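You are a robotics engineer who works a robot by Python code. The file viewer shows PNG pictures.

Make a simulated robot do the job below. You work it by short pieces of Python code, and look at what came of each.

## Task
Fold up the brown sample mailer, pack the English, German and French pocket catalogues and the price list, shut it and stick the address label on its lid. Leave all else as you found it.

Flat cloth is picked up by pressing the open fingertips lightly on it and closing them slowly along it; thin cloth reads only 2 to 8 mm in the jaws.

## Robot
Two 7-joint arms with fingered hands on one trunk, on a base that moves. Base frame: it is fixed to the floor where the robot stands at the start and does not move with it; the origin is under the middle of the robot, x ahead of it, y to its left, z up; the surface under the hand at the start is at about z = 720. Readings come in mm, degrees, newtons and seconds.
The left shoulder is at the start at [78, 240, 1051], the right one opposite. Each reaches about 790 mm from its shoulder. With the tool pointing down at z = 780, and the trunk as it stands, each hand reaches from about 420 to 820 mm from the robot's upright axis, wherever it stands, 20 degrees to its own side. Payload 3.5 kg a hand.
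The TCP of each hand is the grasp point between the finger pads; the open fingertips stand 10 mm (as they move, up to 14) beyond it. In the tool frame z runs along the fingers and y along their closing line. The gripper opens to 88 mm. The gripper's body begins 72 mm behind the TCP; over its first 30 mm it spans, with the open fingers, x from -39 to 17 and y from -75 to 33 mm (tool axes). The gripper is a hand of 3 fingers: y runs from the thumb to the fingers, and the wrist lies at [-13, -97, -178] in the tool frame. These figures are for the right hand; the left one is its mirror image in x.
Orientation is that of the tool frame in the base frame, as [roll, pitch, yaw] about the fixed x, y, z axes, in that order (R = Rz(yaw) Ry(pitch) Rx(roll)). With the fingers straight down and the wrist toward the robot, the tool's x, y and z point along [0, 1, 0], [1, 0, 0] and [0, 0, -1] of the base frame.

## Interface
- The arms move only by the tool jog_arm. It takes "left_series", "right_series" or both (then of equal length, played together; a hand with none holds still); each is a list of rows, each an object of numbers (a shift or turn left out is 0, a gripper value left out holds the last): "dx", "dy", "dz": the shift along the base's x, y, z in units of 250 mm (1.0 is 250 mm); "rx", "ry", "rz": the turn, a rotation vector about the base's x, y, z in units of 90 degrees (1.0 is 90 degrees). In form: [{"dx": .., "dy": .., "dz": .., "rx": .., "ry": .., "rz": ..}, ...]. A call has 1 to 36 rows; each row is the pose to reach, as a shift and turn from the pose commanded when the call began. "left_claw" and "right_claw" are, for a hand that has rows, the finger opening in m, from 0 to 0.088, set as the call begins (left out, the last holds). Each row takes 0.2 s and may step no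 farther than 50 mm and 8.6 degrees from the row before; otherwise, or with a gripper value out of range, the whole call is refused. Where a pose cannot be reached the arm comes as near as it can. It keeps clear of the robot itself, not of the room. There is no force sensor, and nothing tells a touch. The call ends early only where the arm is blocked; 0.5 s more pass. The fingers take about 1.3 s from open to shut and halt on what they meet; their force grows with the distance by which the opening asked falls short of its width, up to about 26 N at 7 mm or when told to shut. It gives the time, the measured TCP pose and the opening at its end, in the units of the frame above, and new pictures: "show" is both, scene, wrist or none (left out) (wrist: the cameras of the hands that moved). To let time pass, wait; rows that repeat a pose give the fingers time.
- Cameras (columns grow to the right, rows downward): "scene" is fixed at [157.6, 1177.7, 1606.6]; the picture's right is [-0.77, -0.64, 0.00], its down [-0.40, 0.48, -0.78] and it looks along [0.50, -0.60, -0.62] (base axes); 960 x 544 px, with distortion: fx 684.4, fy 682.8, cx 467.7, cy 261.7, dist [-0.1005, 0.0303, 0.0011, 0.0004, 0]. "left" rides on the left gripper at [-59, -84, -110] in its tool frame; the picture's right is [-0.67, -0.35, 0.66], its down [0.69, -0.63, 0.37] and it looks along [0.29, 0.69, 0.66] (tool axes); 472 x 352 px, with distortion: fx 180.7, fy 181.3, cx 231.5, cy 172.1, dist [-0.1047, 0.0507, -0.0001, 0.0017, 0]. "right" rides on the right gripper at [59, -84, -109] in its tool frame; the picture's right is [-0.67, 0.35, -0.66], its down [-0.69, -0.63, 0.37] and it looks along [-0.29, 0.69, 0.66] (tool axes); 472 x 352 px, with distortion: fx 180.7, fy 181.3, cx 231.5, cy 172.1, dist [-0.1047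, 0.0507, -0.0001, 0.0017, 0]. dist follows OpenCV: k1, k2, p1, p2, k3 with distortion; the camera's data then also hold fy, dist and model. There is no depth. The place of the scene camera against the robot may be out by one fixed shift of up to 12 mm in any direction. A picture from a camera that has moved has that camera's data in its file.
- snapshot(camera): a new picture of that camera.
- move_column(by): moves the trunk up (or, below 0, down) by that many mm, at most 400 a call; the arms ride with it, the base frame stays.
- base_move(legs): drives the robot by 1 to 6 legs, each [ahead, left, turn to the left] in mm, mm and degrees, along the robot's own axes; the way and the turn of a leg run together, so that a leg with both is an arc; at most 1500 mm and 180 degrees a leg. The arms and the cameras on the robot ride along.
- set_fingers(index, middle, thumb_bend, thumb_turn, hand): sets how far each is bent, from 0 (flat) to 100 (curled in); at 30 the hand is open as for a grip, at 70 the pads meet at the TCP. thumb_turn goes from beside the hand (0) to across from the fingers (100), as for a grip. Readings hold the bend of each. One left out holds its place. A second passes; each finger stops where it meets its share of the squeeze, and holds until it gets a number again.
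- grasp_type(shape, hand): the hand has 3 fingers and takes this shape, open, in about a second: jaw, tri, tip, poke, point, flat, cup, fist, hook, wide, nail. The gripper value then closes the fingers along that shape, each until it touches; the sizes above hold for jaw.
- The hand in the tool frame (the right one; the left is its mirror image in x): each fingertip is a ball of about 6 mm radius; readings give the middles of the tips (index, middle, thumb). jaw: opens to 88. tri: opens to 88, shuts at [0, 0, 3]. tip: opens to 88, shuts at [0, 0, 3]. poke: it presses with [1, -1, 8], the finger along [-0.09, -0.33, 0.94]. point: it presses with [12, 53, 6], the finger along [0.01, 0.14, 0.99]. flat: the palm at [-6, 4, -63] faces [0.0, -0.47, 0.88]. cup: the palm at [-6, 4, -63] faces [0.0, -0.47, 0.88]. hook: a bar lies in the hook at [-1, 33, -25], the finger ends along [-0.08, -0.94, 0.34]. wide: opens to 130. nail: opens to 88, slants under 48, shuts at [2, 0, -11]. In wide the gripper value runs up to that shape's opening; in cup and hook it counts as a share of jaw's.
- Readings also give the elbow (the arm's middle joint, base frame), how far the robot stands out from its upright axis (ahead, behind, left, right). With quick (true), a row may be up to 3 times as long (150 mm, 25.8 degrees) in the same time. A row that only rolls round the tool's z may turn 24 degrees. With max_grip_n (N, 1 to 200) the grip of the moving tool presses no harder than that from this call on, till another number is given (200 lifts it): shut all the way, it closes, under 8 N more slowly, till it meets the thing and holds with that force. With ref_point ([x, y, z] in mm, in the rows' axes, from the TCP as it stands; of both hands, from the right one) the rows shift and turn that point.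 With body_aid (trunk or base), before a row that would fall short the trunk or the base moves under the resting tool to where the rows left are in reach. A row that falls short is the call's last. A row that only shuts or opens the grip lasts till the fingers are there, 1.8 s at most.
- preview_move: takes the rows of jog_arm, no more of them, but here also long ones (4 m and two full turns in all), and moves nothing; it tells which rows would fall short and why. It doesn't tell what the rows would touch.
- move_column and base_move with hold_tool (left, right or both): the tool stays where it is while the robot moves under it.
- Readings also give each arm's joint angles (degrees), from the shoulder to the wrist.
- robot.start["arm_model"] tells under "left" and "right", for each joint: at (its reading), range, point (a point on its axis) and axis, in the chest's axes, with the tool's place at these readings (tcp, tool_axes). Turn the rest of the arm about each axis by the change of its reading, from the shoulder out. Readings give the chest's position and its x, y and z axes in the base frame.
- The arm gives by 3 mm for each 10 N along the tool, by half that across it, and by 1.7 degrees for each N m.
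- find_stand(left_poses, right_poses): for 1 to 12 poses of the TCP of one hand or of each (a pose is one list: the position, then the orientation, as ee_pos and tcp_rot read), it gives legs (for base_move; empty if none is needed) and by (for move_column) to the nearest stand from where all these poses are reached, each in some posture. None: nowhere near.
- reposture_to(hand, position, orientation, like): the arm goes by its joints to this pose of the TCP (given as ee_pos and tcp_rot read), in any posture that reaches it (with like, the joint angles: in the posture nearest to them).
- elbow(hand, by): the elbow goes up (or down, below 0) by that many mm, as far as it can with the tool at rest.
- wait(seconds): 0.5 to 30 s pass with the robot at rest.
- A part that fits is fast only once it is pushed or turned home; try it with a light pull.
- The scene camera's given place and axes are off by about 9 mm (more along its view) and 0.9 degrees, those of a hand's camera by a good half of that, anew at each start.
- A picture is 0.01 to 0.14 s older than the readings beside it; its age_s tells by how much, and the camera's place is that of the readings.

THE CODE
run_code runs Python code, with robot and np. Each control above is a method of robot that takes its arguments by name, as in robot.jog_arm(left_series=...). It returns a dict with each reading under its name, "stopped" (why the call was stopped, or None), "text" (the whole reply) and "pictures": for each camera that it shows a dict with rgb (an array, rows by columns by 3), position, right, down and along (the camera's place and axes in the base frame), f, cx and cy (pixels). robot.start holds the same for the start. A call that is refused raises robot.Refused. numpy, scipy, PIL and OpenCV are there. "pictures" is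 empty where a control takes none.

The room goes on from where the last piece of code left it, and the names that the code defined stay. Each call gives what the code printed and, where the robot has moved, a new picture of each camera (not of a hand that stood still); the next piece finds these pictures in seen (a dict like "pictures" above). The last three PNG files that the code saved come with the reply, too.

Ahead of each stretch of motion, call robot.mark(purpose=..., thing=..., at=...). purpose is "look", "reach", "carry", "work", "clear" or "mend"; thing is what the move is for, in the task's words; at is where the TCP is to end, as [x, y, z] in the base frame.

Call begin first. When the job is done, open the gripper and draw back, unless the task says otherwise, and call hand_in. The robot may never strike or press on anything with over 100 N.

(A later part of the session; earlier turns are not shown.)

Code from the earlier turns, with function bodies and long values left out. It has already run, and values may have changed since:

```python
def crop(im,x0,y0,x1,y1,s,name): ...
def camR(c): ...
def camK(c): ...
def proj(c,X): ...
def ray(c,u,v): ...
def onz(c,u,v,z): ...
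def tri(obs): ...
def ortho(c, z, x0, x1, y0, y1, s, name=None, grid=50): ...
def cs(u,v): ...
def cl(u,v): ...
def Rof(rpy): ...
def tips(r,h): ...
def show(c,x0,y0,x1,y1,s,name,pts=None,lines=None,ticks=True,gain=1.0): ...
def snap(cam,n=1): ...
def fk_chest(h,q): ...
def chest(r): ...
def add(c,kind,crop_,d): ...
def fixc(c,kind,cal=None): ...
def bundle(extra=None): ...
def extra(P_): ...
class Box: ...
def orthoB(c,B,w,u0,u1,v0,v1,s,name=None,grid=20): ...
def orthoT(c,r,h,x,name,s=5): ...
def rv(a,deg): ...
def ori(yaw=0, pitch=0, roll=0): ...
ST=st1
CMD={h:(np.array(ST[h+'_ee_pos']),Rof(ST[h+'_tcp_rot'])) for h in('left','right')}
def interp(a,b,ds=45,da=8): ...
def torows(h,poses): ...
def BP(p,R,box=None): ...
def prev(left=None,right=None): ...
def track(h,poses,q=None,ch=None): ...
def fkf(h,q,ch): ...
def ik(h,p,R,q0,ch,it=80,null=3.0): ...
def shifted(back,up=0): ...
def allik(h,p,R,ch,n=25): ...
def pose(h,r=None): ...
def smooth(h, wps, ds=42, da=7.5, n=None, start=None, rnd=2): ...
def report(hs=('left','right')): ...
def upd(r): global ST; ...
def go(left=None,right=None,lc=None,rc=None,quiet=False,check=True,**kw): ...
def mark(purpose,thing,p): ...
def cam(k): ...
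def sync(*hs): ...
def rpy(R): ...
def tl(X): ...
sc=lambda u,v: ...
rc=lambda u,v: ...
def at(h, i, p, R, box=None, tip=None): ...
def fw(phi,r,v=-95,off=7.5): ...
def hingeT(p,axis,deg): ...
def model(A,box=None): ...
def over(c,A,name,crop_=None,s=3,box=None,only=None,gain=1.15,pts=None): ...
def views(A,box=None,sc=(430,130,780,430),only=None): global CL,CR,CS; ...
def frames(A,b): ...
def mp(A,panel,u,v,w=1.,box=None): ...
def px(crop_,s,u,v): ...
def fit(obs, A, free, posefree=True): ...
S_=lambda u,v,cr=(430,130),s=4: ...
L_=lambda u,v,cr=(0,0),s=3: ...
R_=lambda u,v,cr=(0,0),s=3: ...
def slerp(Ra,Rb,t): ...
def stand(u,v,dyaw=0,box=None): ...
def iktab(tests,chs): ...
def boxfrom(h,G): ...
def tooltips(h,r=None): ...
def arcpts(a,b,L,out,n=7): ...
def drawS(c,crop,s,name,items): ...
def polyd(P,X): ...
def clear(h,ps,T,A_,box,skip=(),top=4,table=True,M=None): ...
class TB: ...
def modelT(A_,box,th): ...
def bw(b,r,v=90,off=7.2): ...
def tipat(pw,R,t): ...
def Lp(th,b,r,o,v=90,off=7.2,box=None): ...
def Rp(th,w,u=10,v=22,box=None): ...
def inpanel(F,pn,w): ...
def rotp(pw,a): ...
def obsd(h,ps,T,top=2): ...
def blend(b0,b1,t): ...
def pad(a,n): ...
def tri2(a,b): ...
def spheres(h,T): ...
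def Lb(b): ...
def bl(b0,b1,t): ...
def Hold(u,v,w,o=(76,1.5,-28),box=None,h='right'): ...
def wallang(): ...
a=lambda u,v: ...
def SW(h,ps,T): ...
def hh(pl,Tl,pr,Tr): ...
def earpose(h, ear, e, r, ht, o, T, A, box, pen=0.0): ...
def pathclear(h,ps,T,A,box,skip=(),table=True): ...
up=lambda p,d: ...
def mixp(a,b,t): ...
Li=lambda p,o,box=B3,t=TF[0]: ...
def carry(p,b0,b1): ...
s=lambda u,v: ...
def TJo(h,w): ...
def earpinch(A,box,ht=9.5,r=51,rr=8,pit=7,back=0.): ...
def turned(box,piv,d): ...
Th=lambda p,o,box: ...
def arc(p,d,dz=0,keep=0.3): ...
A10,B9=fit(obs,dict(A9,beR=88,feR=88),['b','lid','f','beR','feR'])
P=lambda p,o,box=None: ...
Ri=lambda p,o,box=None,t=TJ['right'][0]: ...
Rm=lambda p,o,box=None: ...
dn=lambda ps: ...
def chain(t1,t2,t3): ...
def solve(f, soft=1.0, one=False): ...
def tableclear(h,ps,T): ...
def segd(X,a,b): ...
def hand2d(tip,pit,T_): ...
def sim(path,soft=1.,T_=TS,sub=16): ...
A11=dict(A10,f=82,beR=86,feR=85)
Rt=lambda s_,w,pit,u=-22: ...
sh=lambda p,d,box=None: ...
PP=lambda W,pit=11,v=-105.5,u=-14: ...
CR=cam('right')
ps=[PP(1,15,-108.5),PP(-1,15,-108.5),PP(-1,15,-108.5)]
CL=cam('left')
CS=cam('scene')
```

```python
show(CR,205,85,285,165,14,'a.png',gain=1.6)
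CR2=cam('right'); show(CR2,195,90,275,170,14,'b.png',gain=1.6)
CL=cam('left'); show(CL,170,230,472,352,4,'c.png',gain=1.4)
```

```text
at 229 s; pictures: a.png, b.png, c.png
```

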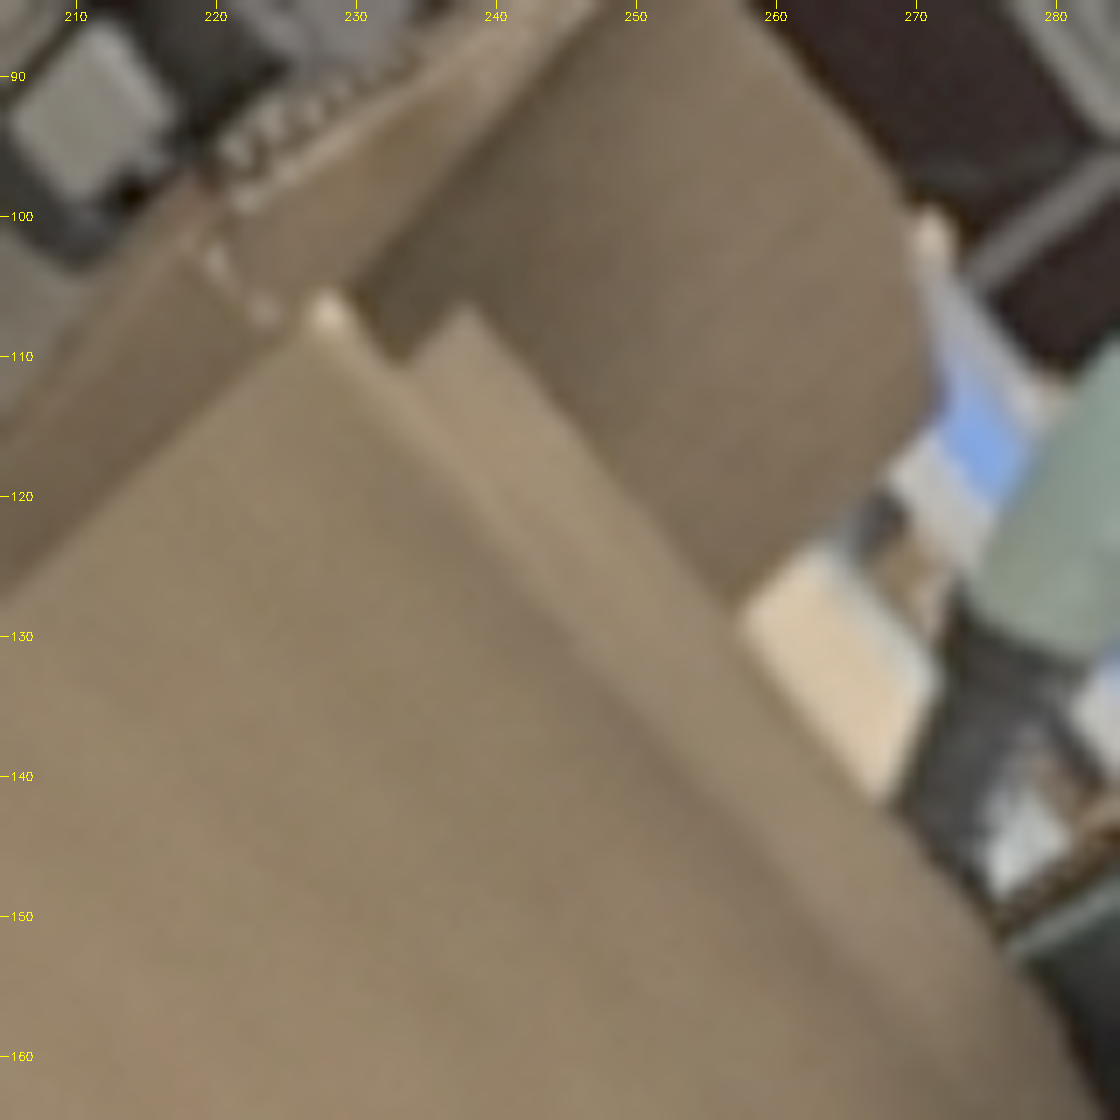

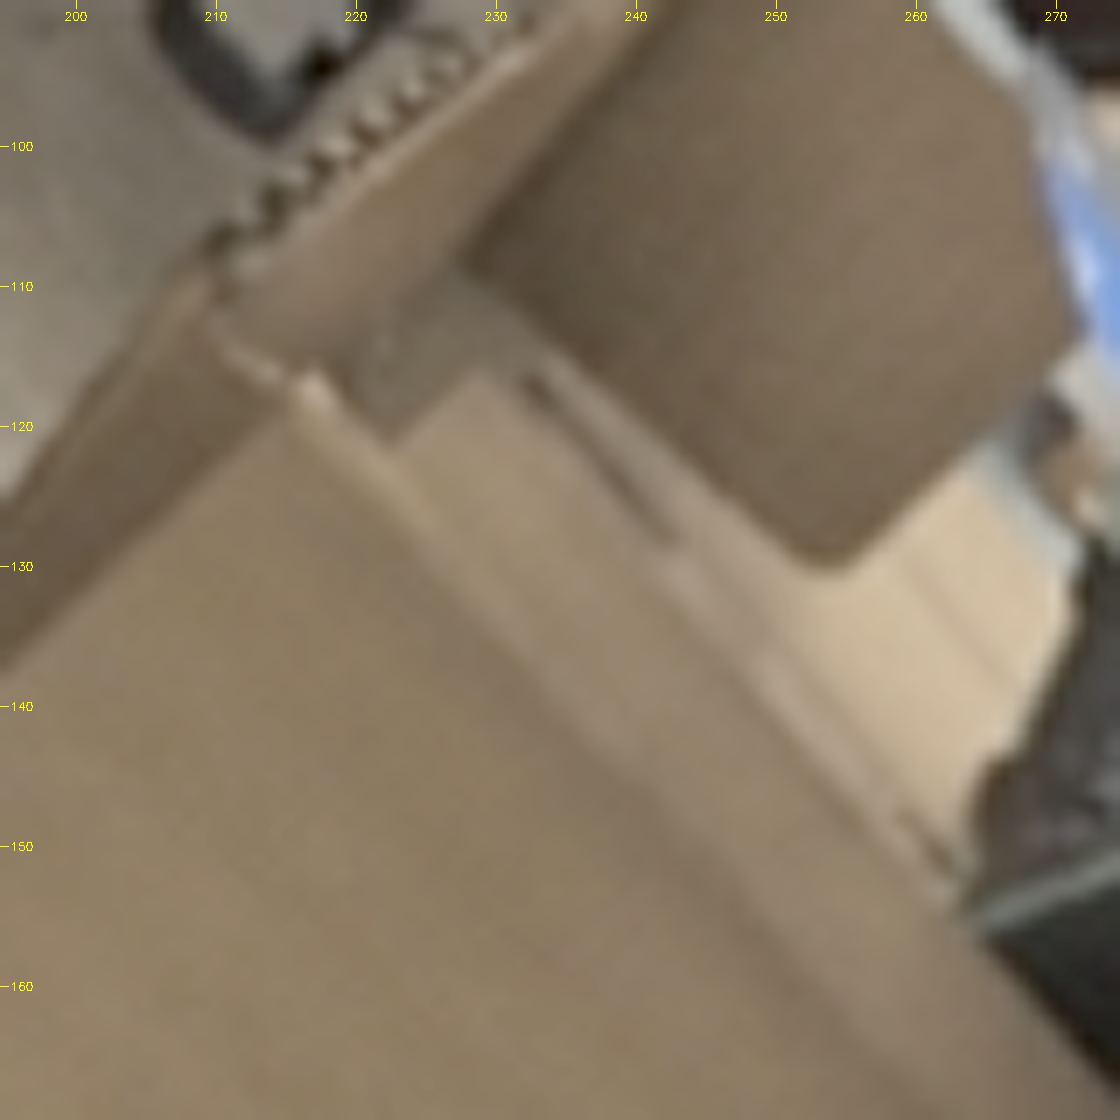

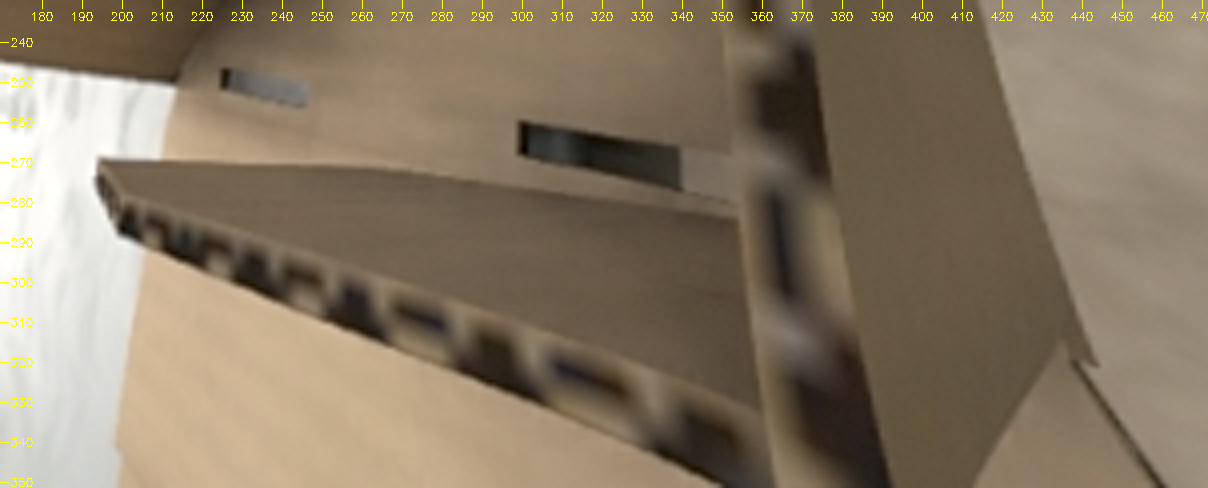

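```python
PQ=lambda W,pit=13,rl=-18,v=-108,u=12:tipat(B9.W((u,v,W)),B9.R@ori(90,pit,rl),np.array([0,0,3.]))
p=PQ(12); print(clear('right',p,TJo('right',6),dict(A11,f=85),B9,skip=('oR','iR','feR','beR'),top=4),hh(CMD['left'],TJo('left',2),p,TJo('right',6)))
mark('mend','right inner wall of the mailer',PQ(11))
r=go(right=[PQ(22,12.5,-5,u=-7),PQ(25,13,-12,u=4),PQ(25)],quiet=True)
r=go(right=[PQ(24),PQ(23),PQ(22),PQ(19),PQ(16),PQ(13),PQ(11)],rc=0,max_grip_n=10); print(ST['right_fingertips'],B9.L(tips(ST,'right')).round(1))
CL=cam('left');show(CL,225,0,345,100,10,'a.png',gain=2.2)
CR=cam('right');show(CR,160,60,340,240,6,'b.png',gain=1.5)
```

```text
[(3.6, 'table', 'th7'), (4.1, 'base', 'idx7'), (44.2, 'b', 'mid7'), (47.2, 'f', 'palm')] (112.4, 'idx1', 'mid3')
right tcp [  4.7 -87.9  14.4] err [ 0.6 -1.9  0.6] [-0.4 -0.1  0. ] open 17.3 tips [[-0.9, -72.1, 13.7], [12.1, -70.7, 19.3], [5.6, -94.0, 10.8]] q [50.0, 56.0, -38.0, 114.0, 102.0, -59.0, -33.0]
[[5.2, 15.7, 2.5], [-8.9, 17.1, 1.5], [0.4, -6.8, 2.2]] [[   6.4  -94.8   13.7]
 [  19.4  -93.6   19.3]
 [  12.5 -116.8   10.8]]
at 232 s; pictures: scene, right, a.png, b.png
```

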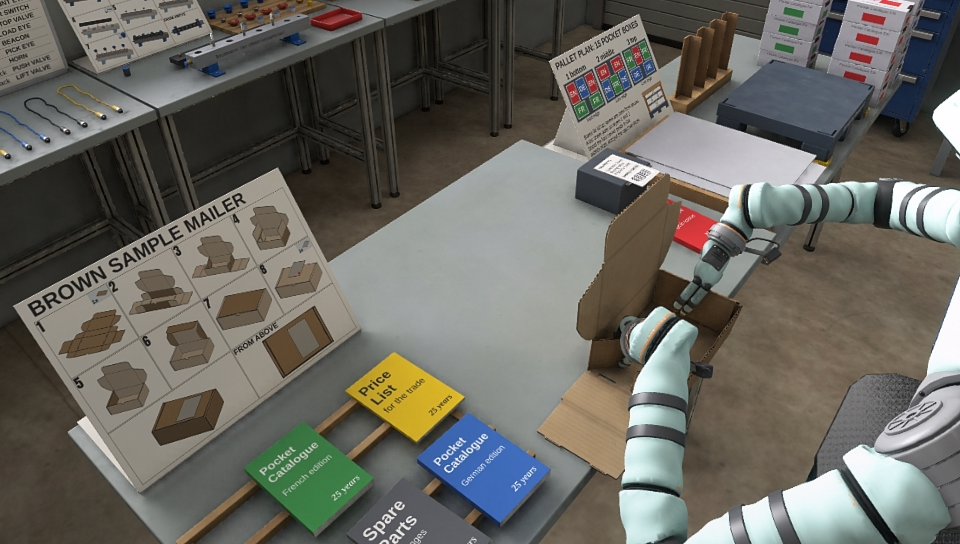

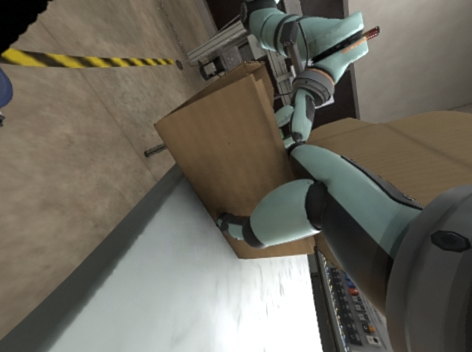

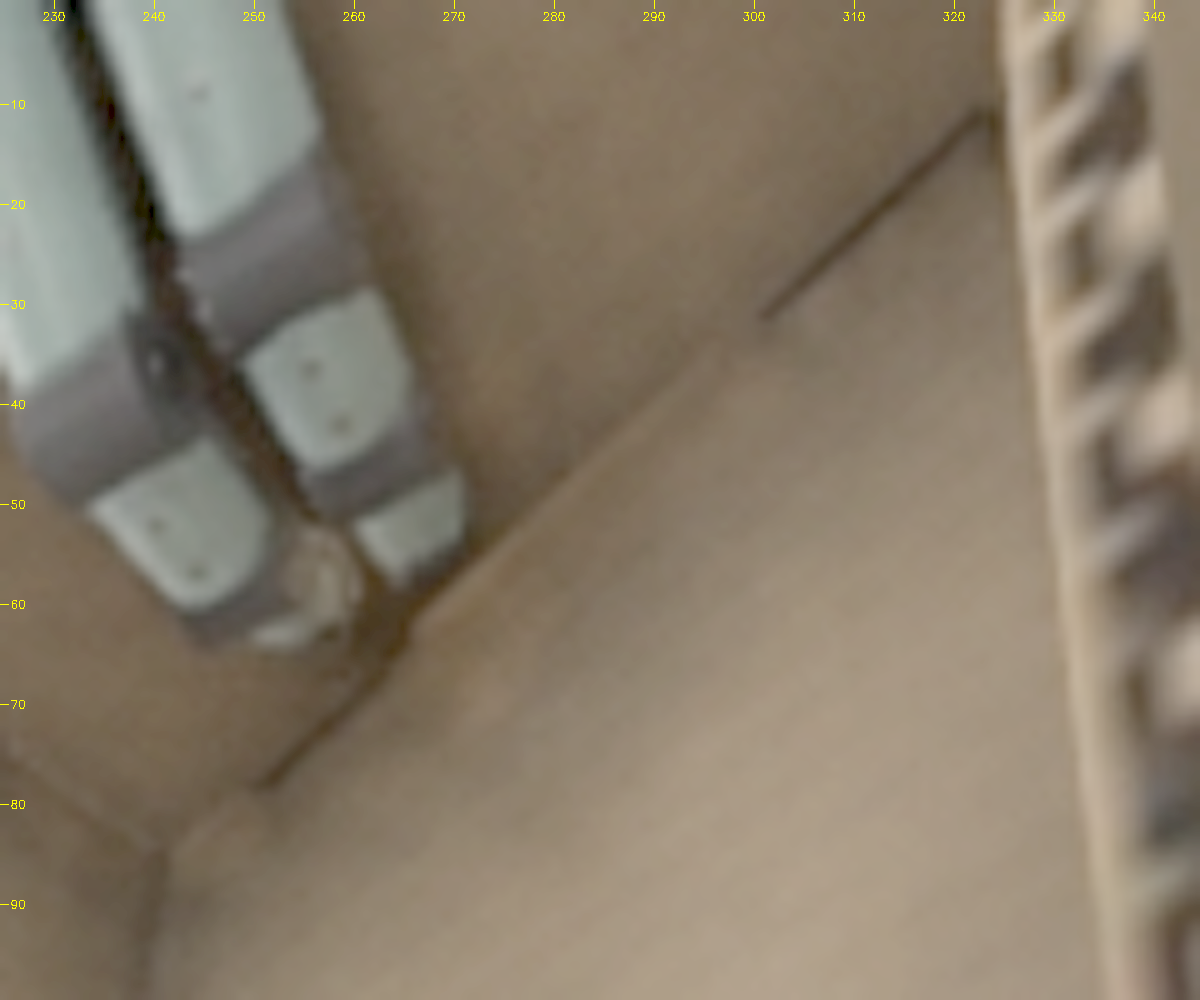

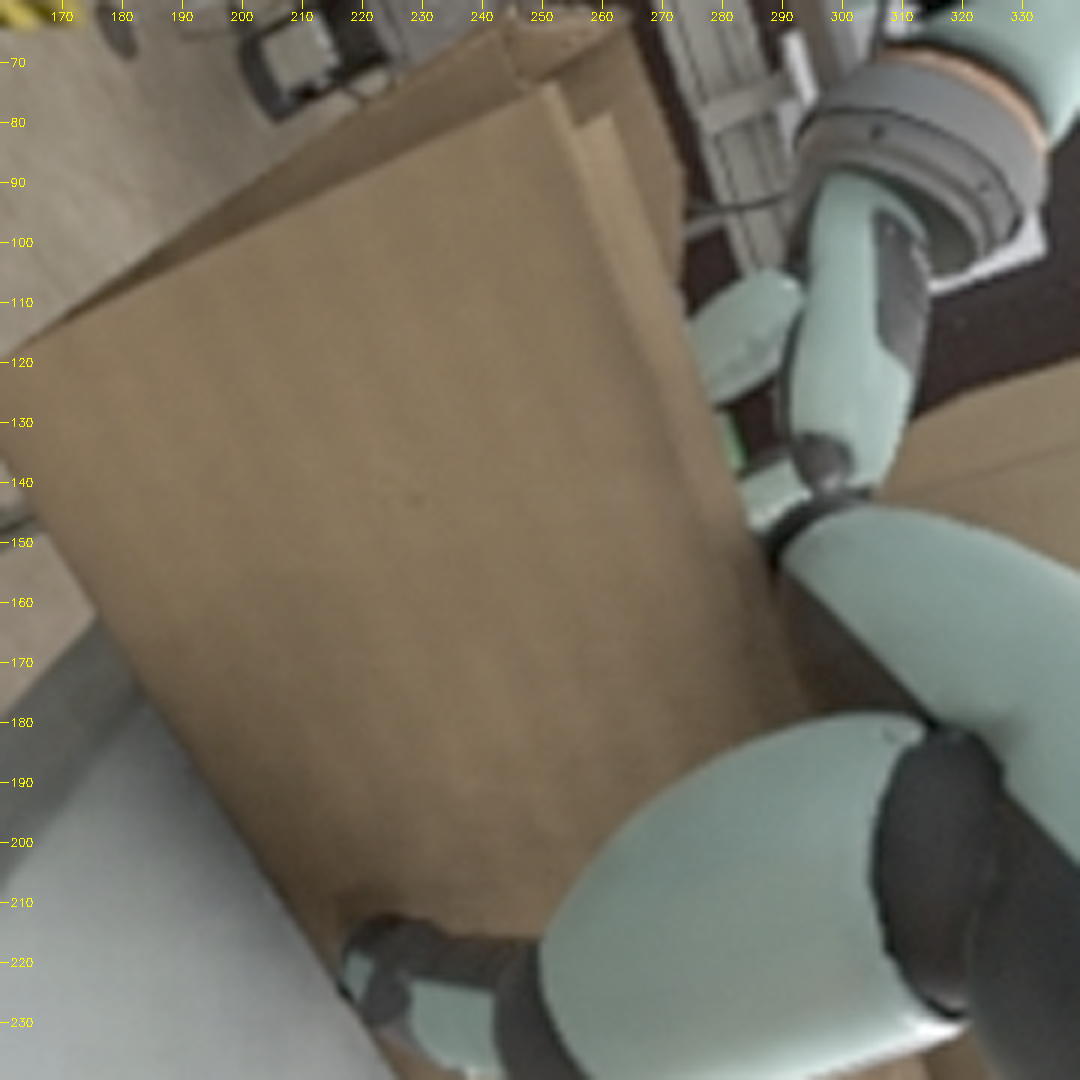

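```python
ps=[PQ(10.5,15),PQ(10,17),PQ(7,17),PQ(4,17),PQ(3,17)]
mark('work','right inner wall of the mailer',ps[-1])
r=go(right=ps,rc=0,max_grip_n=15); print(ST['right_fingertips'],B9.L(tips(ST,'right')).round(1))
CL=cam('left');show(CL,225,0,345,100,10,'a.png',gain=2.2)
CR=cam('right');show(CR,160,60,340,240,6,'b.png',gain=1.5)
```

```text
right tcp [  3.4 -88.3  12.4] err [-0.7 -2.1  6.7] [-1.8  0.4 -1.1] open 14.8 tips [[-2.7, -75.4, 12.5], [11.8, -74.5, 17.2], [5.8, -95.7, 8.7]] q [48.0, 56.0, -37.0, 113.0, 104.0, -58.0, -37.0]
[[5.7, 13.0, 1.5], [-9.6, 13.8, 1.7], [-1.1, -8.3, 2.1]] [[   4.5  -98.    12.5]
 [  19.1  -97.3   17.2]
 [  12.6 -118.5    8.7]]
at 233 s; pictures: scene, a.png, b.png
```

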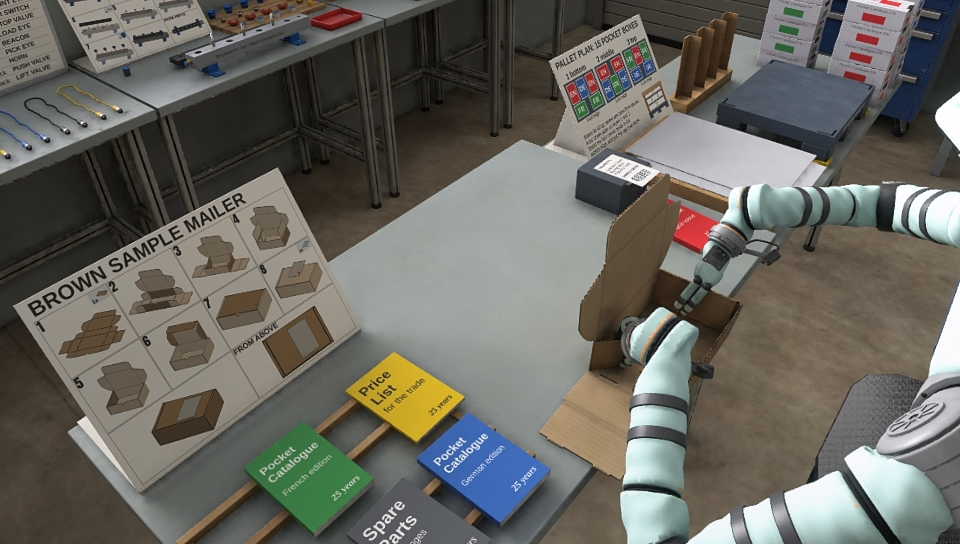

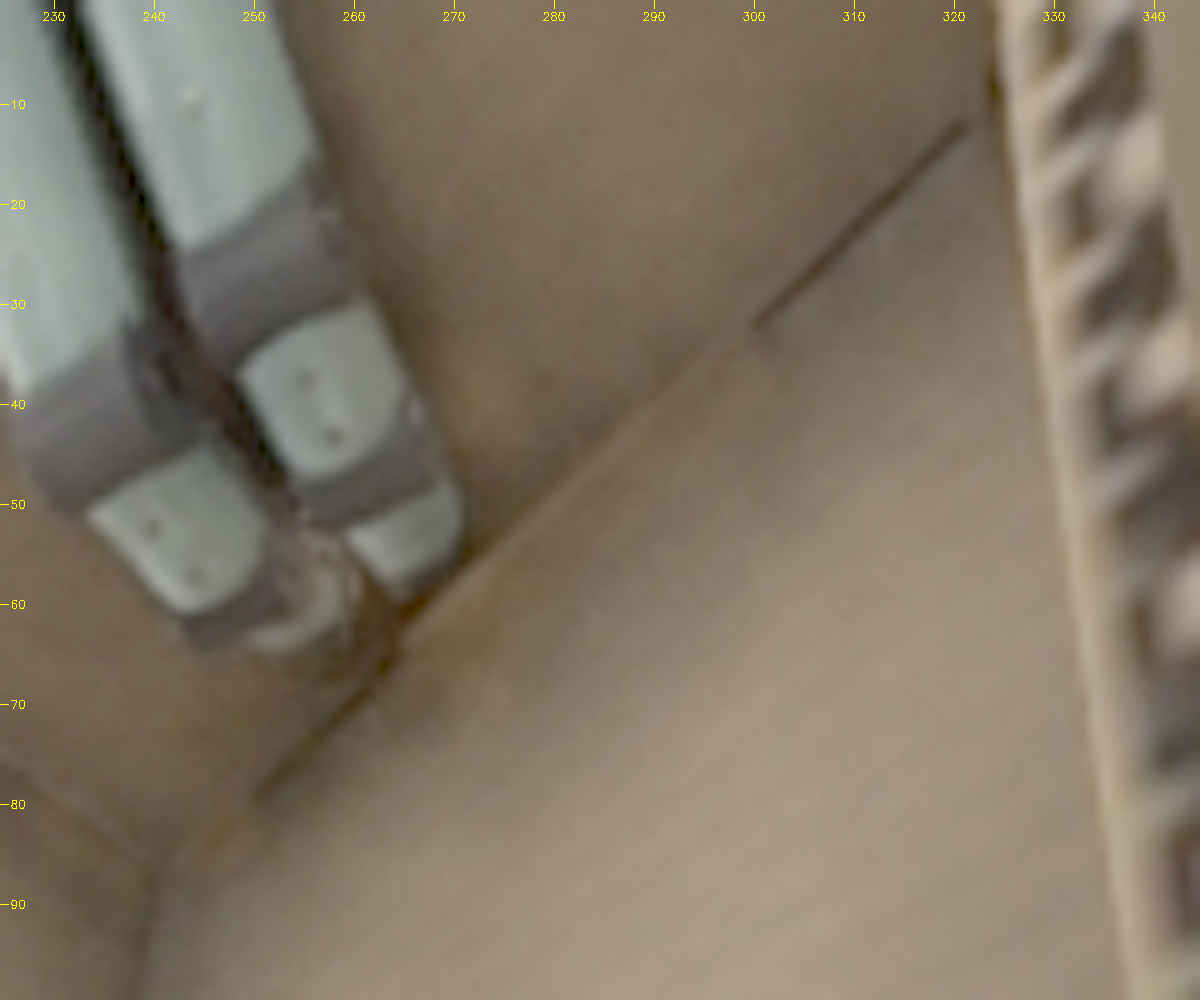

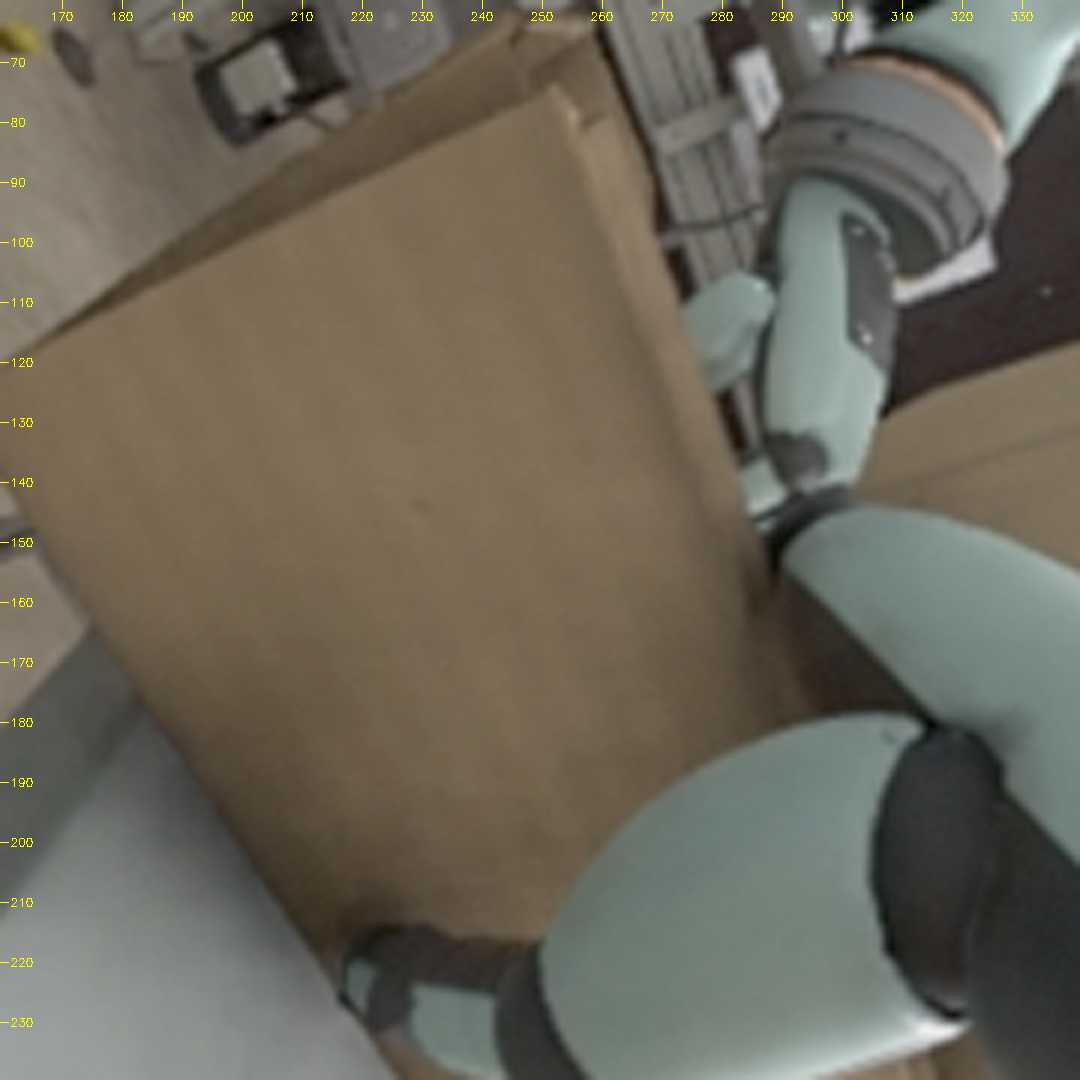

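```python
ps=[PQ(7,17,v=-108.5),PQ(12,17,v=-109),PQ(13,17,v=-109),PQ(13,17,v=-109),PQ(13,17,v=-109)]
mark('work','right inner wall of the mailer',PQ(0))
r=go(right=ps,rc=0,max_grip_n=200); print(ST['right_fingertips'],B9.L(tips(ST,'right')).round(1))
CL=cam('left');show(CL,225,0,345,100,10,'a.png',gain=2.2)
CR=cam('right');show(CR,160,60,340,240,6,'b.png',gain=1.5)
```

```text
right tcp [  4.5 -89.4  14.3] err [ 0.4 -2.2 -1.4] [-2.3  0.1 -1.4] open 12.4 tips [[-1.2, -79.3, 13.8], [12.6, -78.2, 18.6], [6.5, -95.5, 11.1]] q [49.0, 56.0, -37.0, 114.0, 103.0, -58.0, -36.0]
[[5.5, 10.1, 1.3], [-9.1, 11.2, 1.3], [-0.9, -6.8, 2.0]] [[   5.9 -101.9   13.8]
 [  19.8 -101.    18.6]
 [  13.4 -118.2   11.1]]
at 234 s; pictures: scene, a.png, b.png
```

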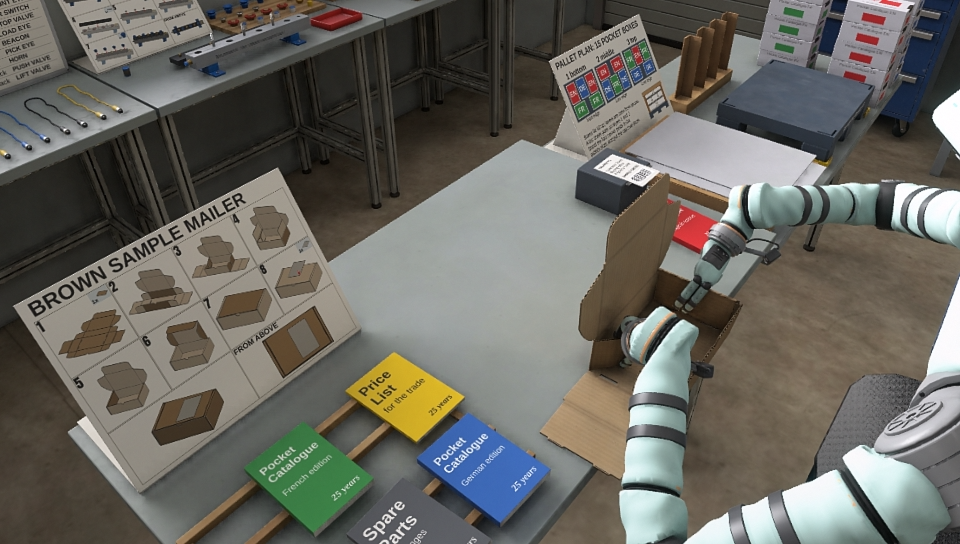

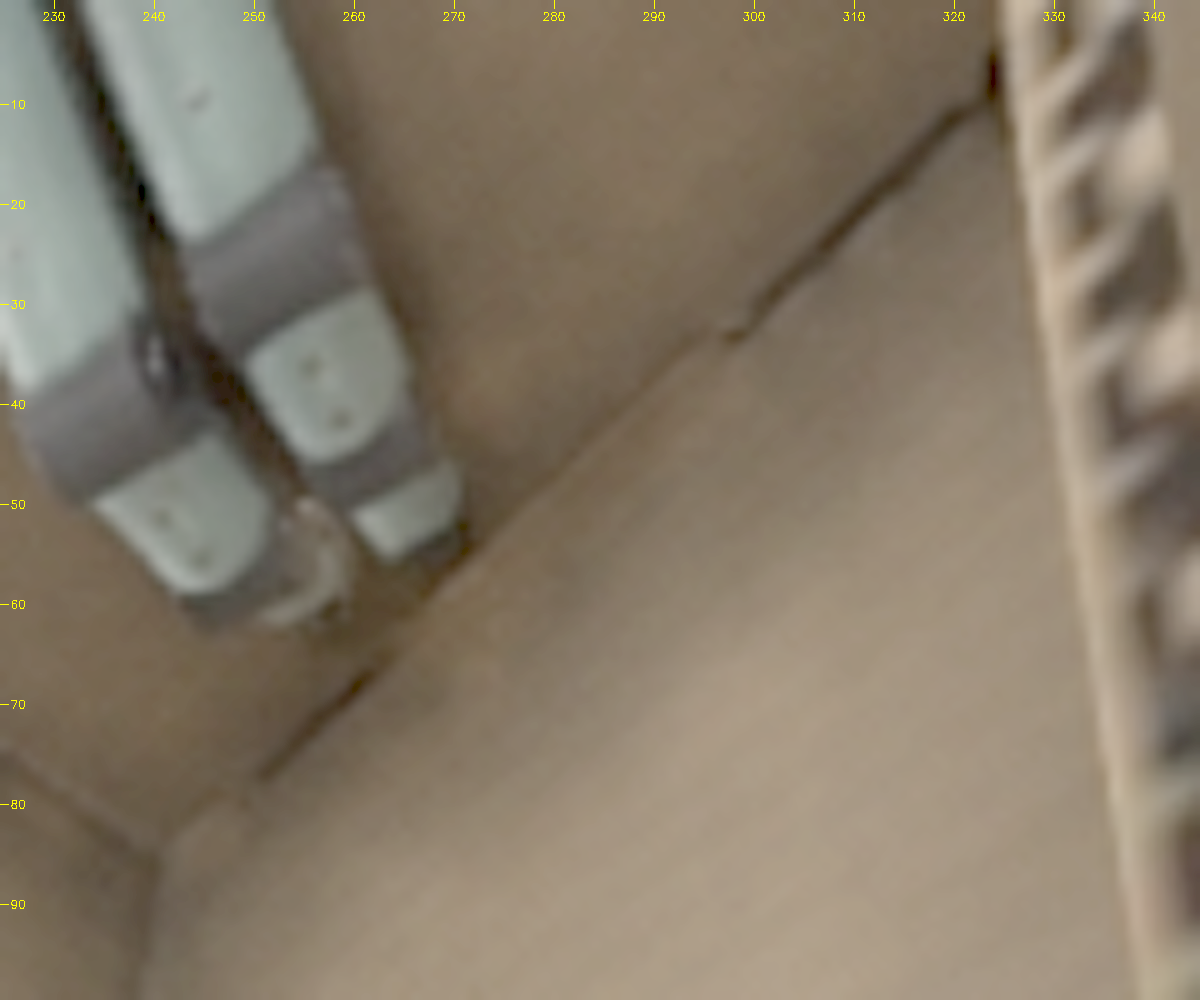

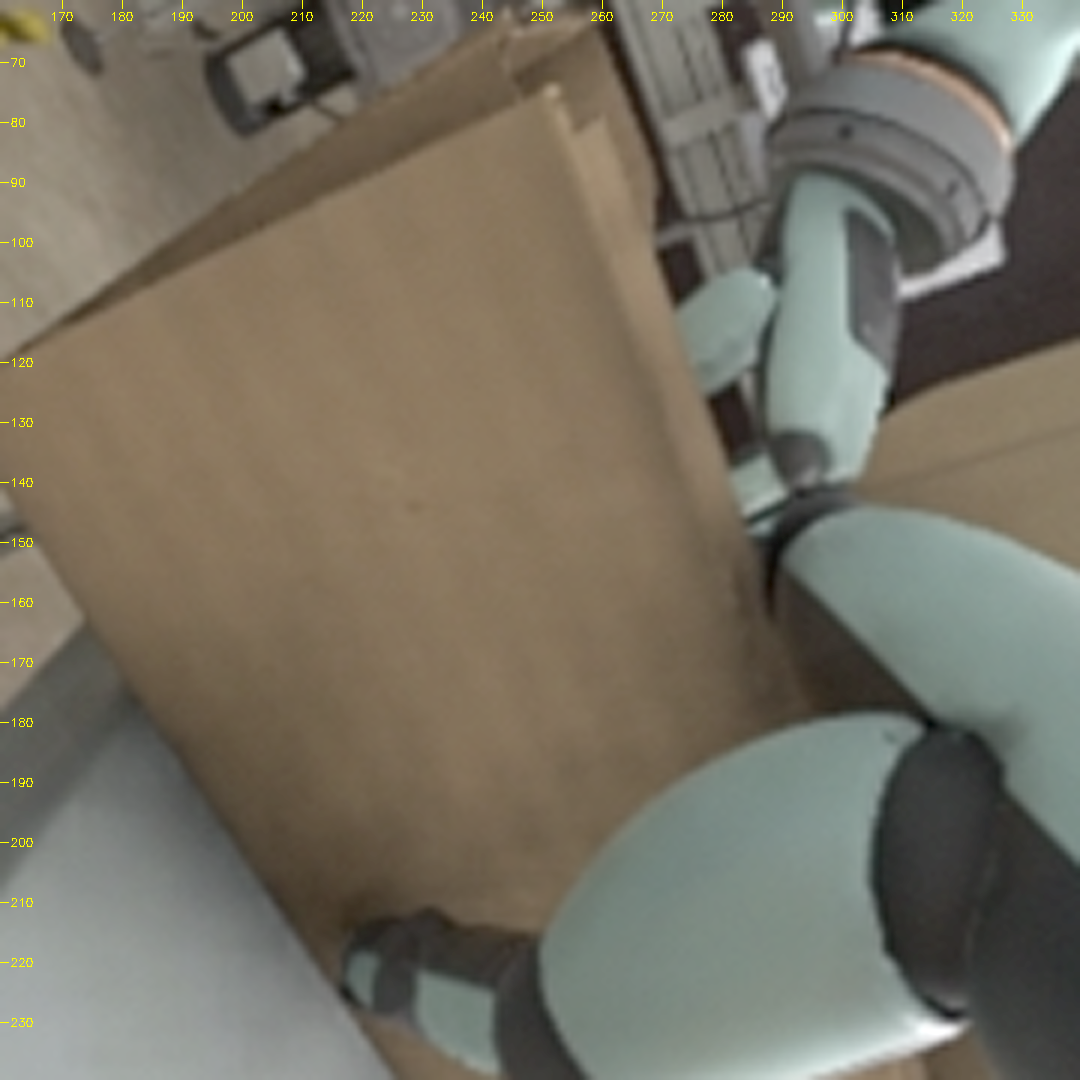

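```python
ps=[PQ(12,13,v=-110),PQ(10,12,v=-110),PQ(6,12,v=-110),PQ(2,12,v=-110),PQ(-2,12,v=-110),PQ(-5,12,v=-110),PQ(-5,12,v=-110)]
mark('work','right inner wall of the mailer',ps[-1])
r=go(right=ps); print(r['stopped'],ST['right_fingertips'],B9.L(tips(ST,'right')).round(1));report(['left'])
CL=cam('left');show(CL,225,0,345,100,10,'a.png',gain=2.2)
CR=cam('right');show(CR,160,60,340,240,6,'b.png',gain=1.5)
```

```text
right tcp [  2.9 -88.8  10.8] err [-1.2 -0.9 13. ] [-0.2  1.  -0.6] open 12.7 tips [[-0.2, -78.1, 10.7], [11.0, -75.9, 15.6], [6.6, -93.3, 10.5]] q [50.0, 56.0, -39.0, 114.0, 101.0, -59.0, -32.0]
None [[2.9, 10.7, 1.4], [-9.2, 13.0, 0.5], [-3.4, -4.7, 0.4]] [[   7.  -100.7   10.7]
 [  18.2  -98.7   15.6]
 [  13.5 -116.    10.5]]
left tcp [23.7 87.9 12.2] err [-2.8 -0.8  5.1] [ 0.  -0.2  0.1] open 0.0 tips [[24.2, 80.0, 8.6], [33.7, 92.2, 11.3], [20.8, 90.6, 8.3]] q [47.0, 43.0, -33.0, 121.0, 64.0, -82.0, 32.0]
at 236 s; pictures: scene, a.png, b.png
```

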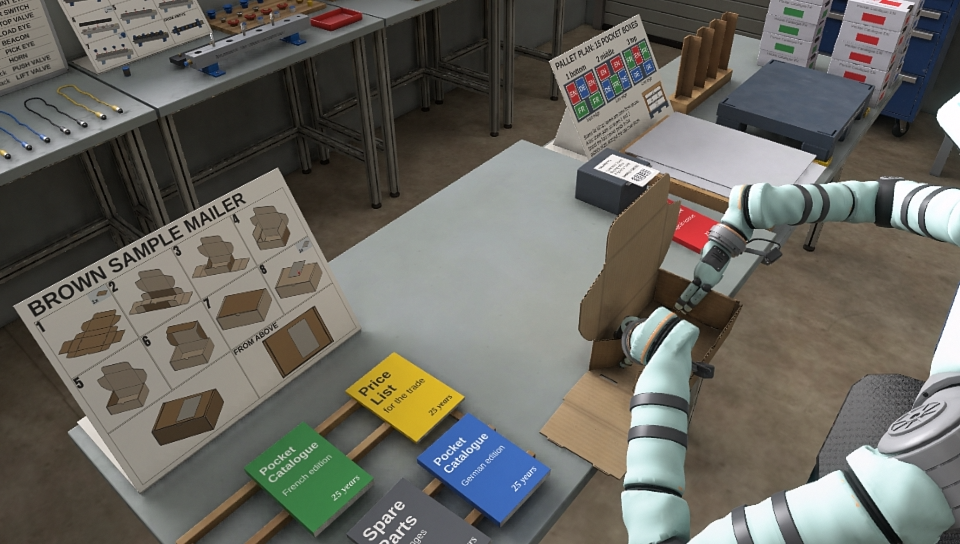

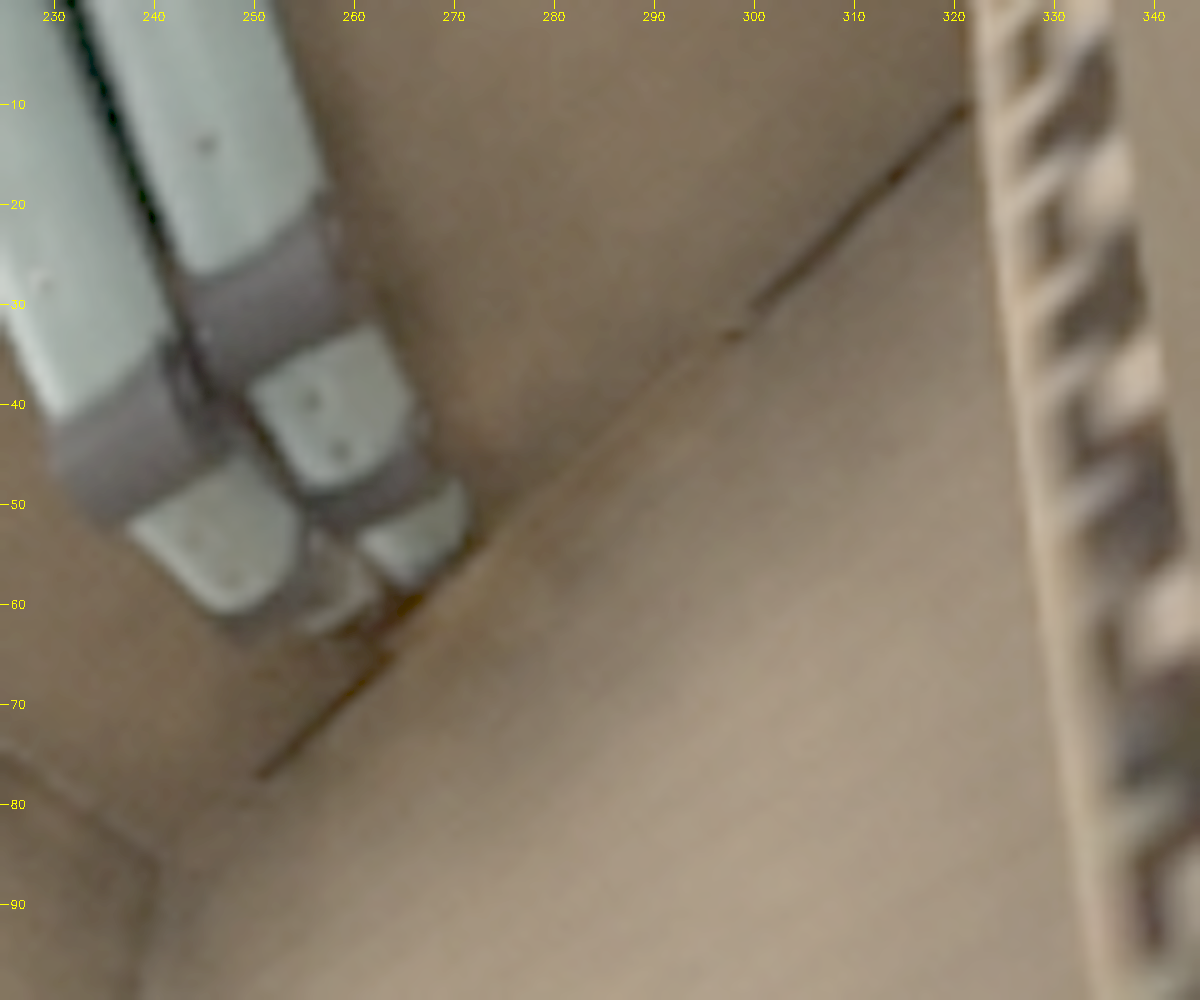

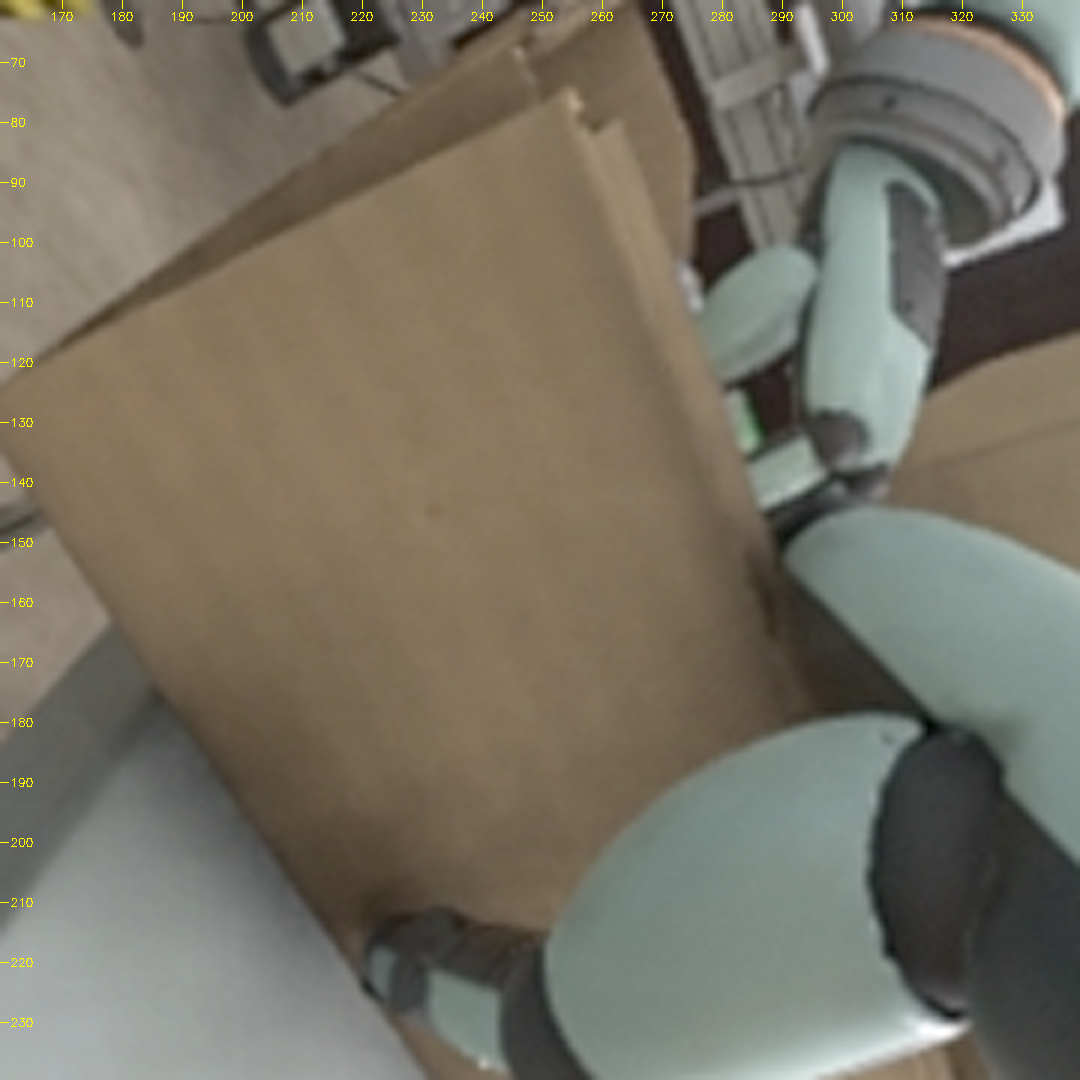

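```python
c=CMD['right']
mark('work','right inner wall of the mailer',c)
r=go(right=[c,c,up(c,-1),up(c,-2),up(c,-2)],rc=0,max_grip_n=6); print(r['stopped'],ST['right_fingertips'],B9.L(tips(ST,'right')).round(1));report(['left'])
CL=cam('left');show(CL,225,0,345,100,10,'a.png',gain=2.2)
CR=cam('right');show(CR,160,60,340,240,6,'b.png',gain=1.5)
```

```text
right tcp [  1.4 -88.7   9.6] err [-2.7 -0.8 13.8] [ 0.6  1.4 -0.2] open 16.0 tips [[-4.5, -74.0, 8.7], [8.8, -70.3, 13.7], [4.9, -95.8, 8.3]] q [50.0, 56.0, -39.0, 113.0, 103.0, -59.0, -33.0]
None [[5.7, 14.6, 2.5], [-8.5, 18.2, 2.3], [-2.9, -7.5, 0.6]] [[   2.8  -96.5    8.7]
 [  16.1  -93.1   13.7]
 [  11.7 -118.6    8.3]]
left tcp [23.7 87.9 12.1] err [-2.8 -0.8  5. ] [-0.  -0.1  0.1] open 0.0 tips [[24.1, 80.0, 8.5], [33.7, 92.2, 11.2], [20.8, 90.6, 8.2]] q [47.0, 43.0, -33.0, 121.0, 64.0, -82.0, 32.0]
at 237 s; pictures: scene, right, a.png, b.png
```

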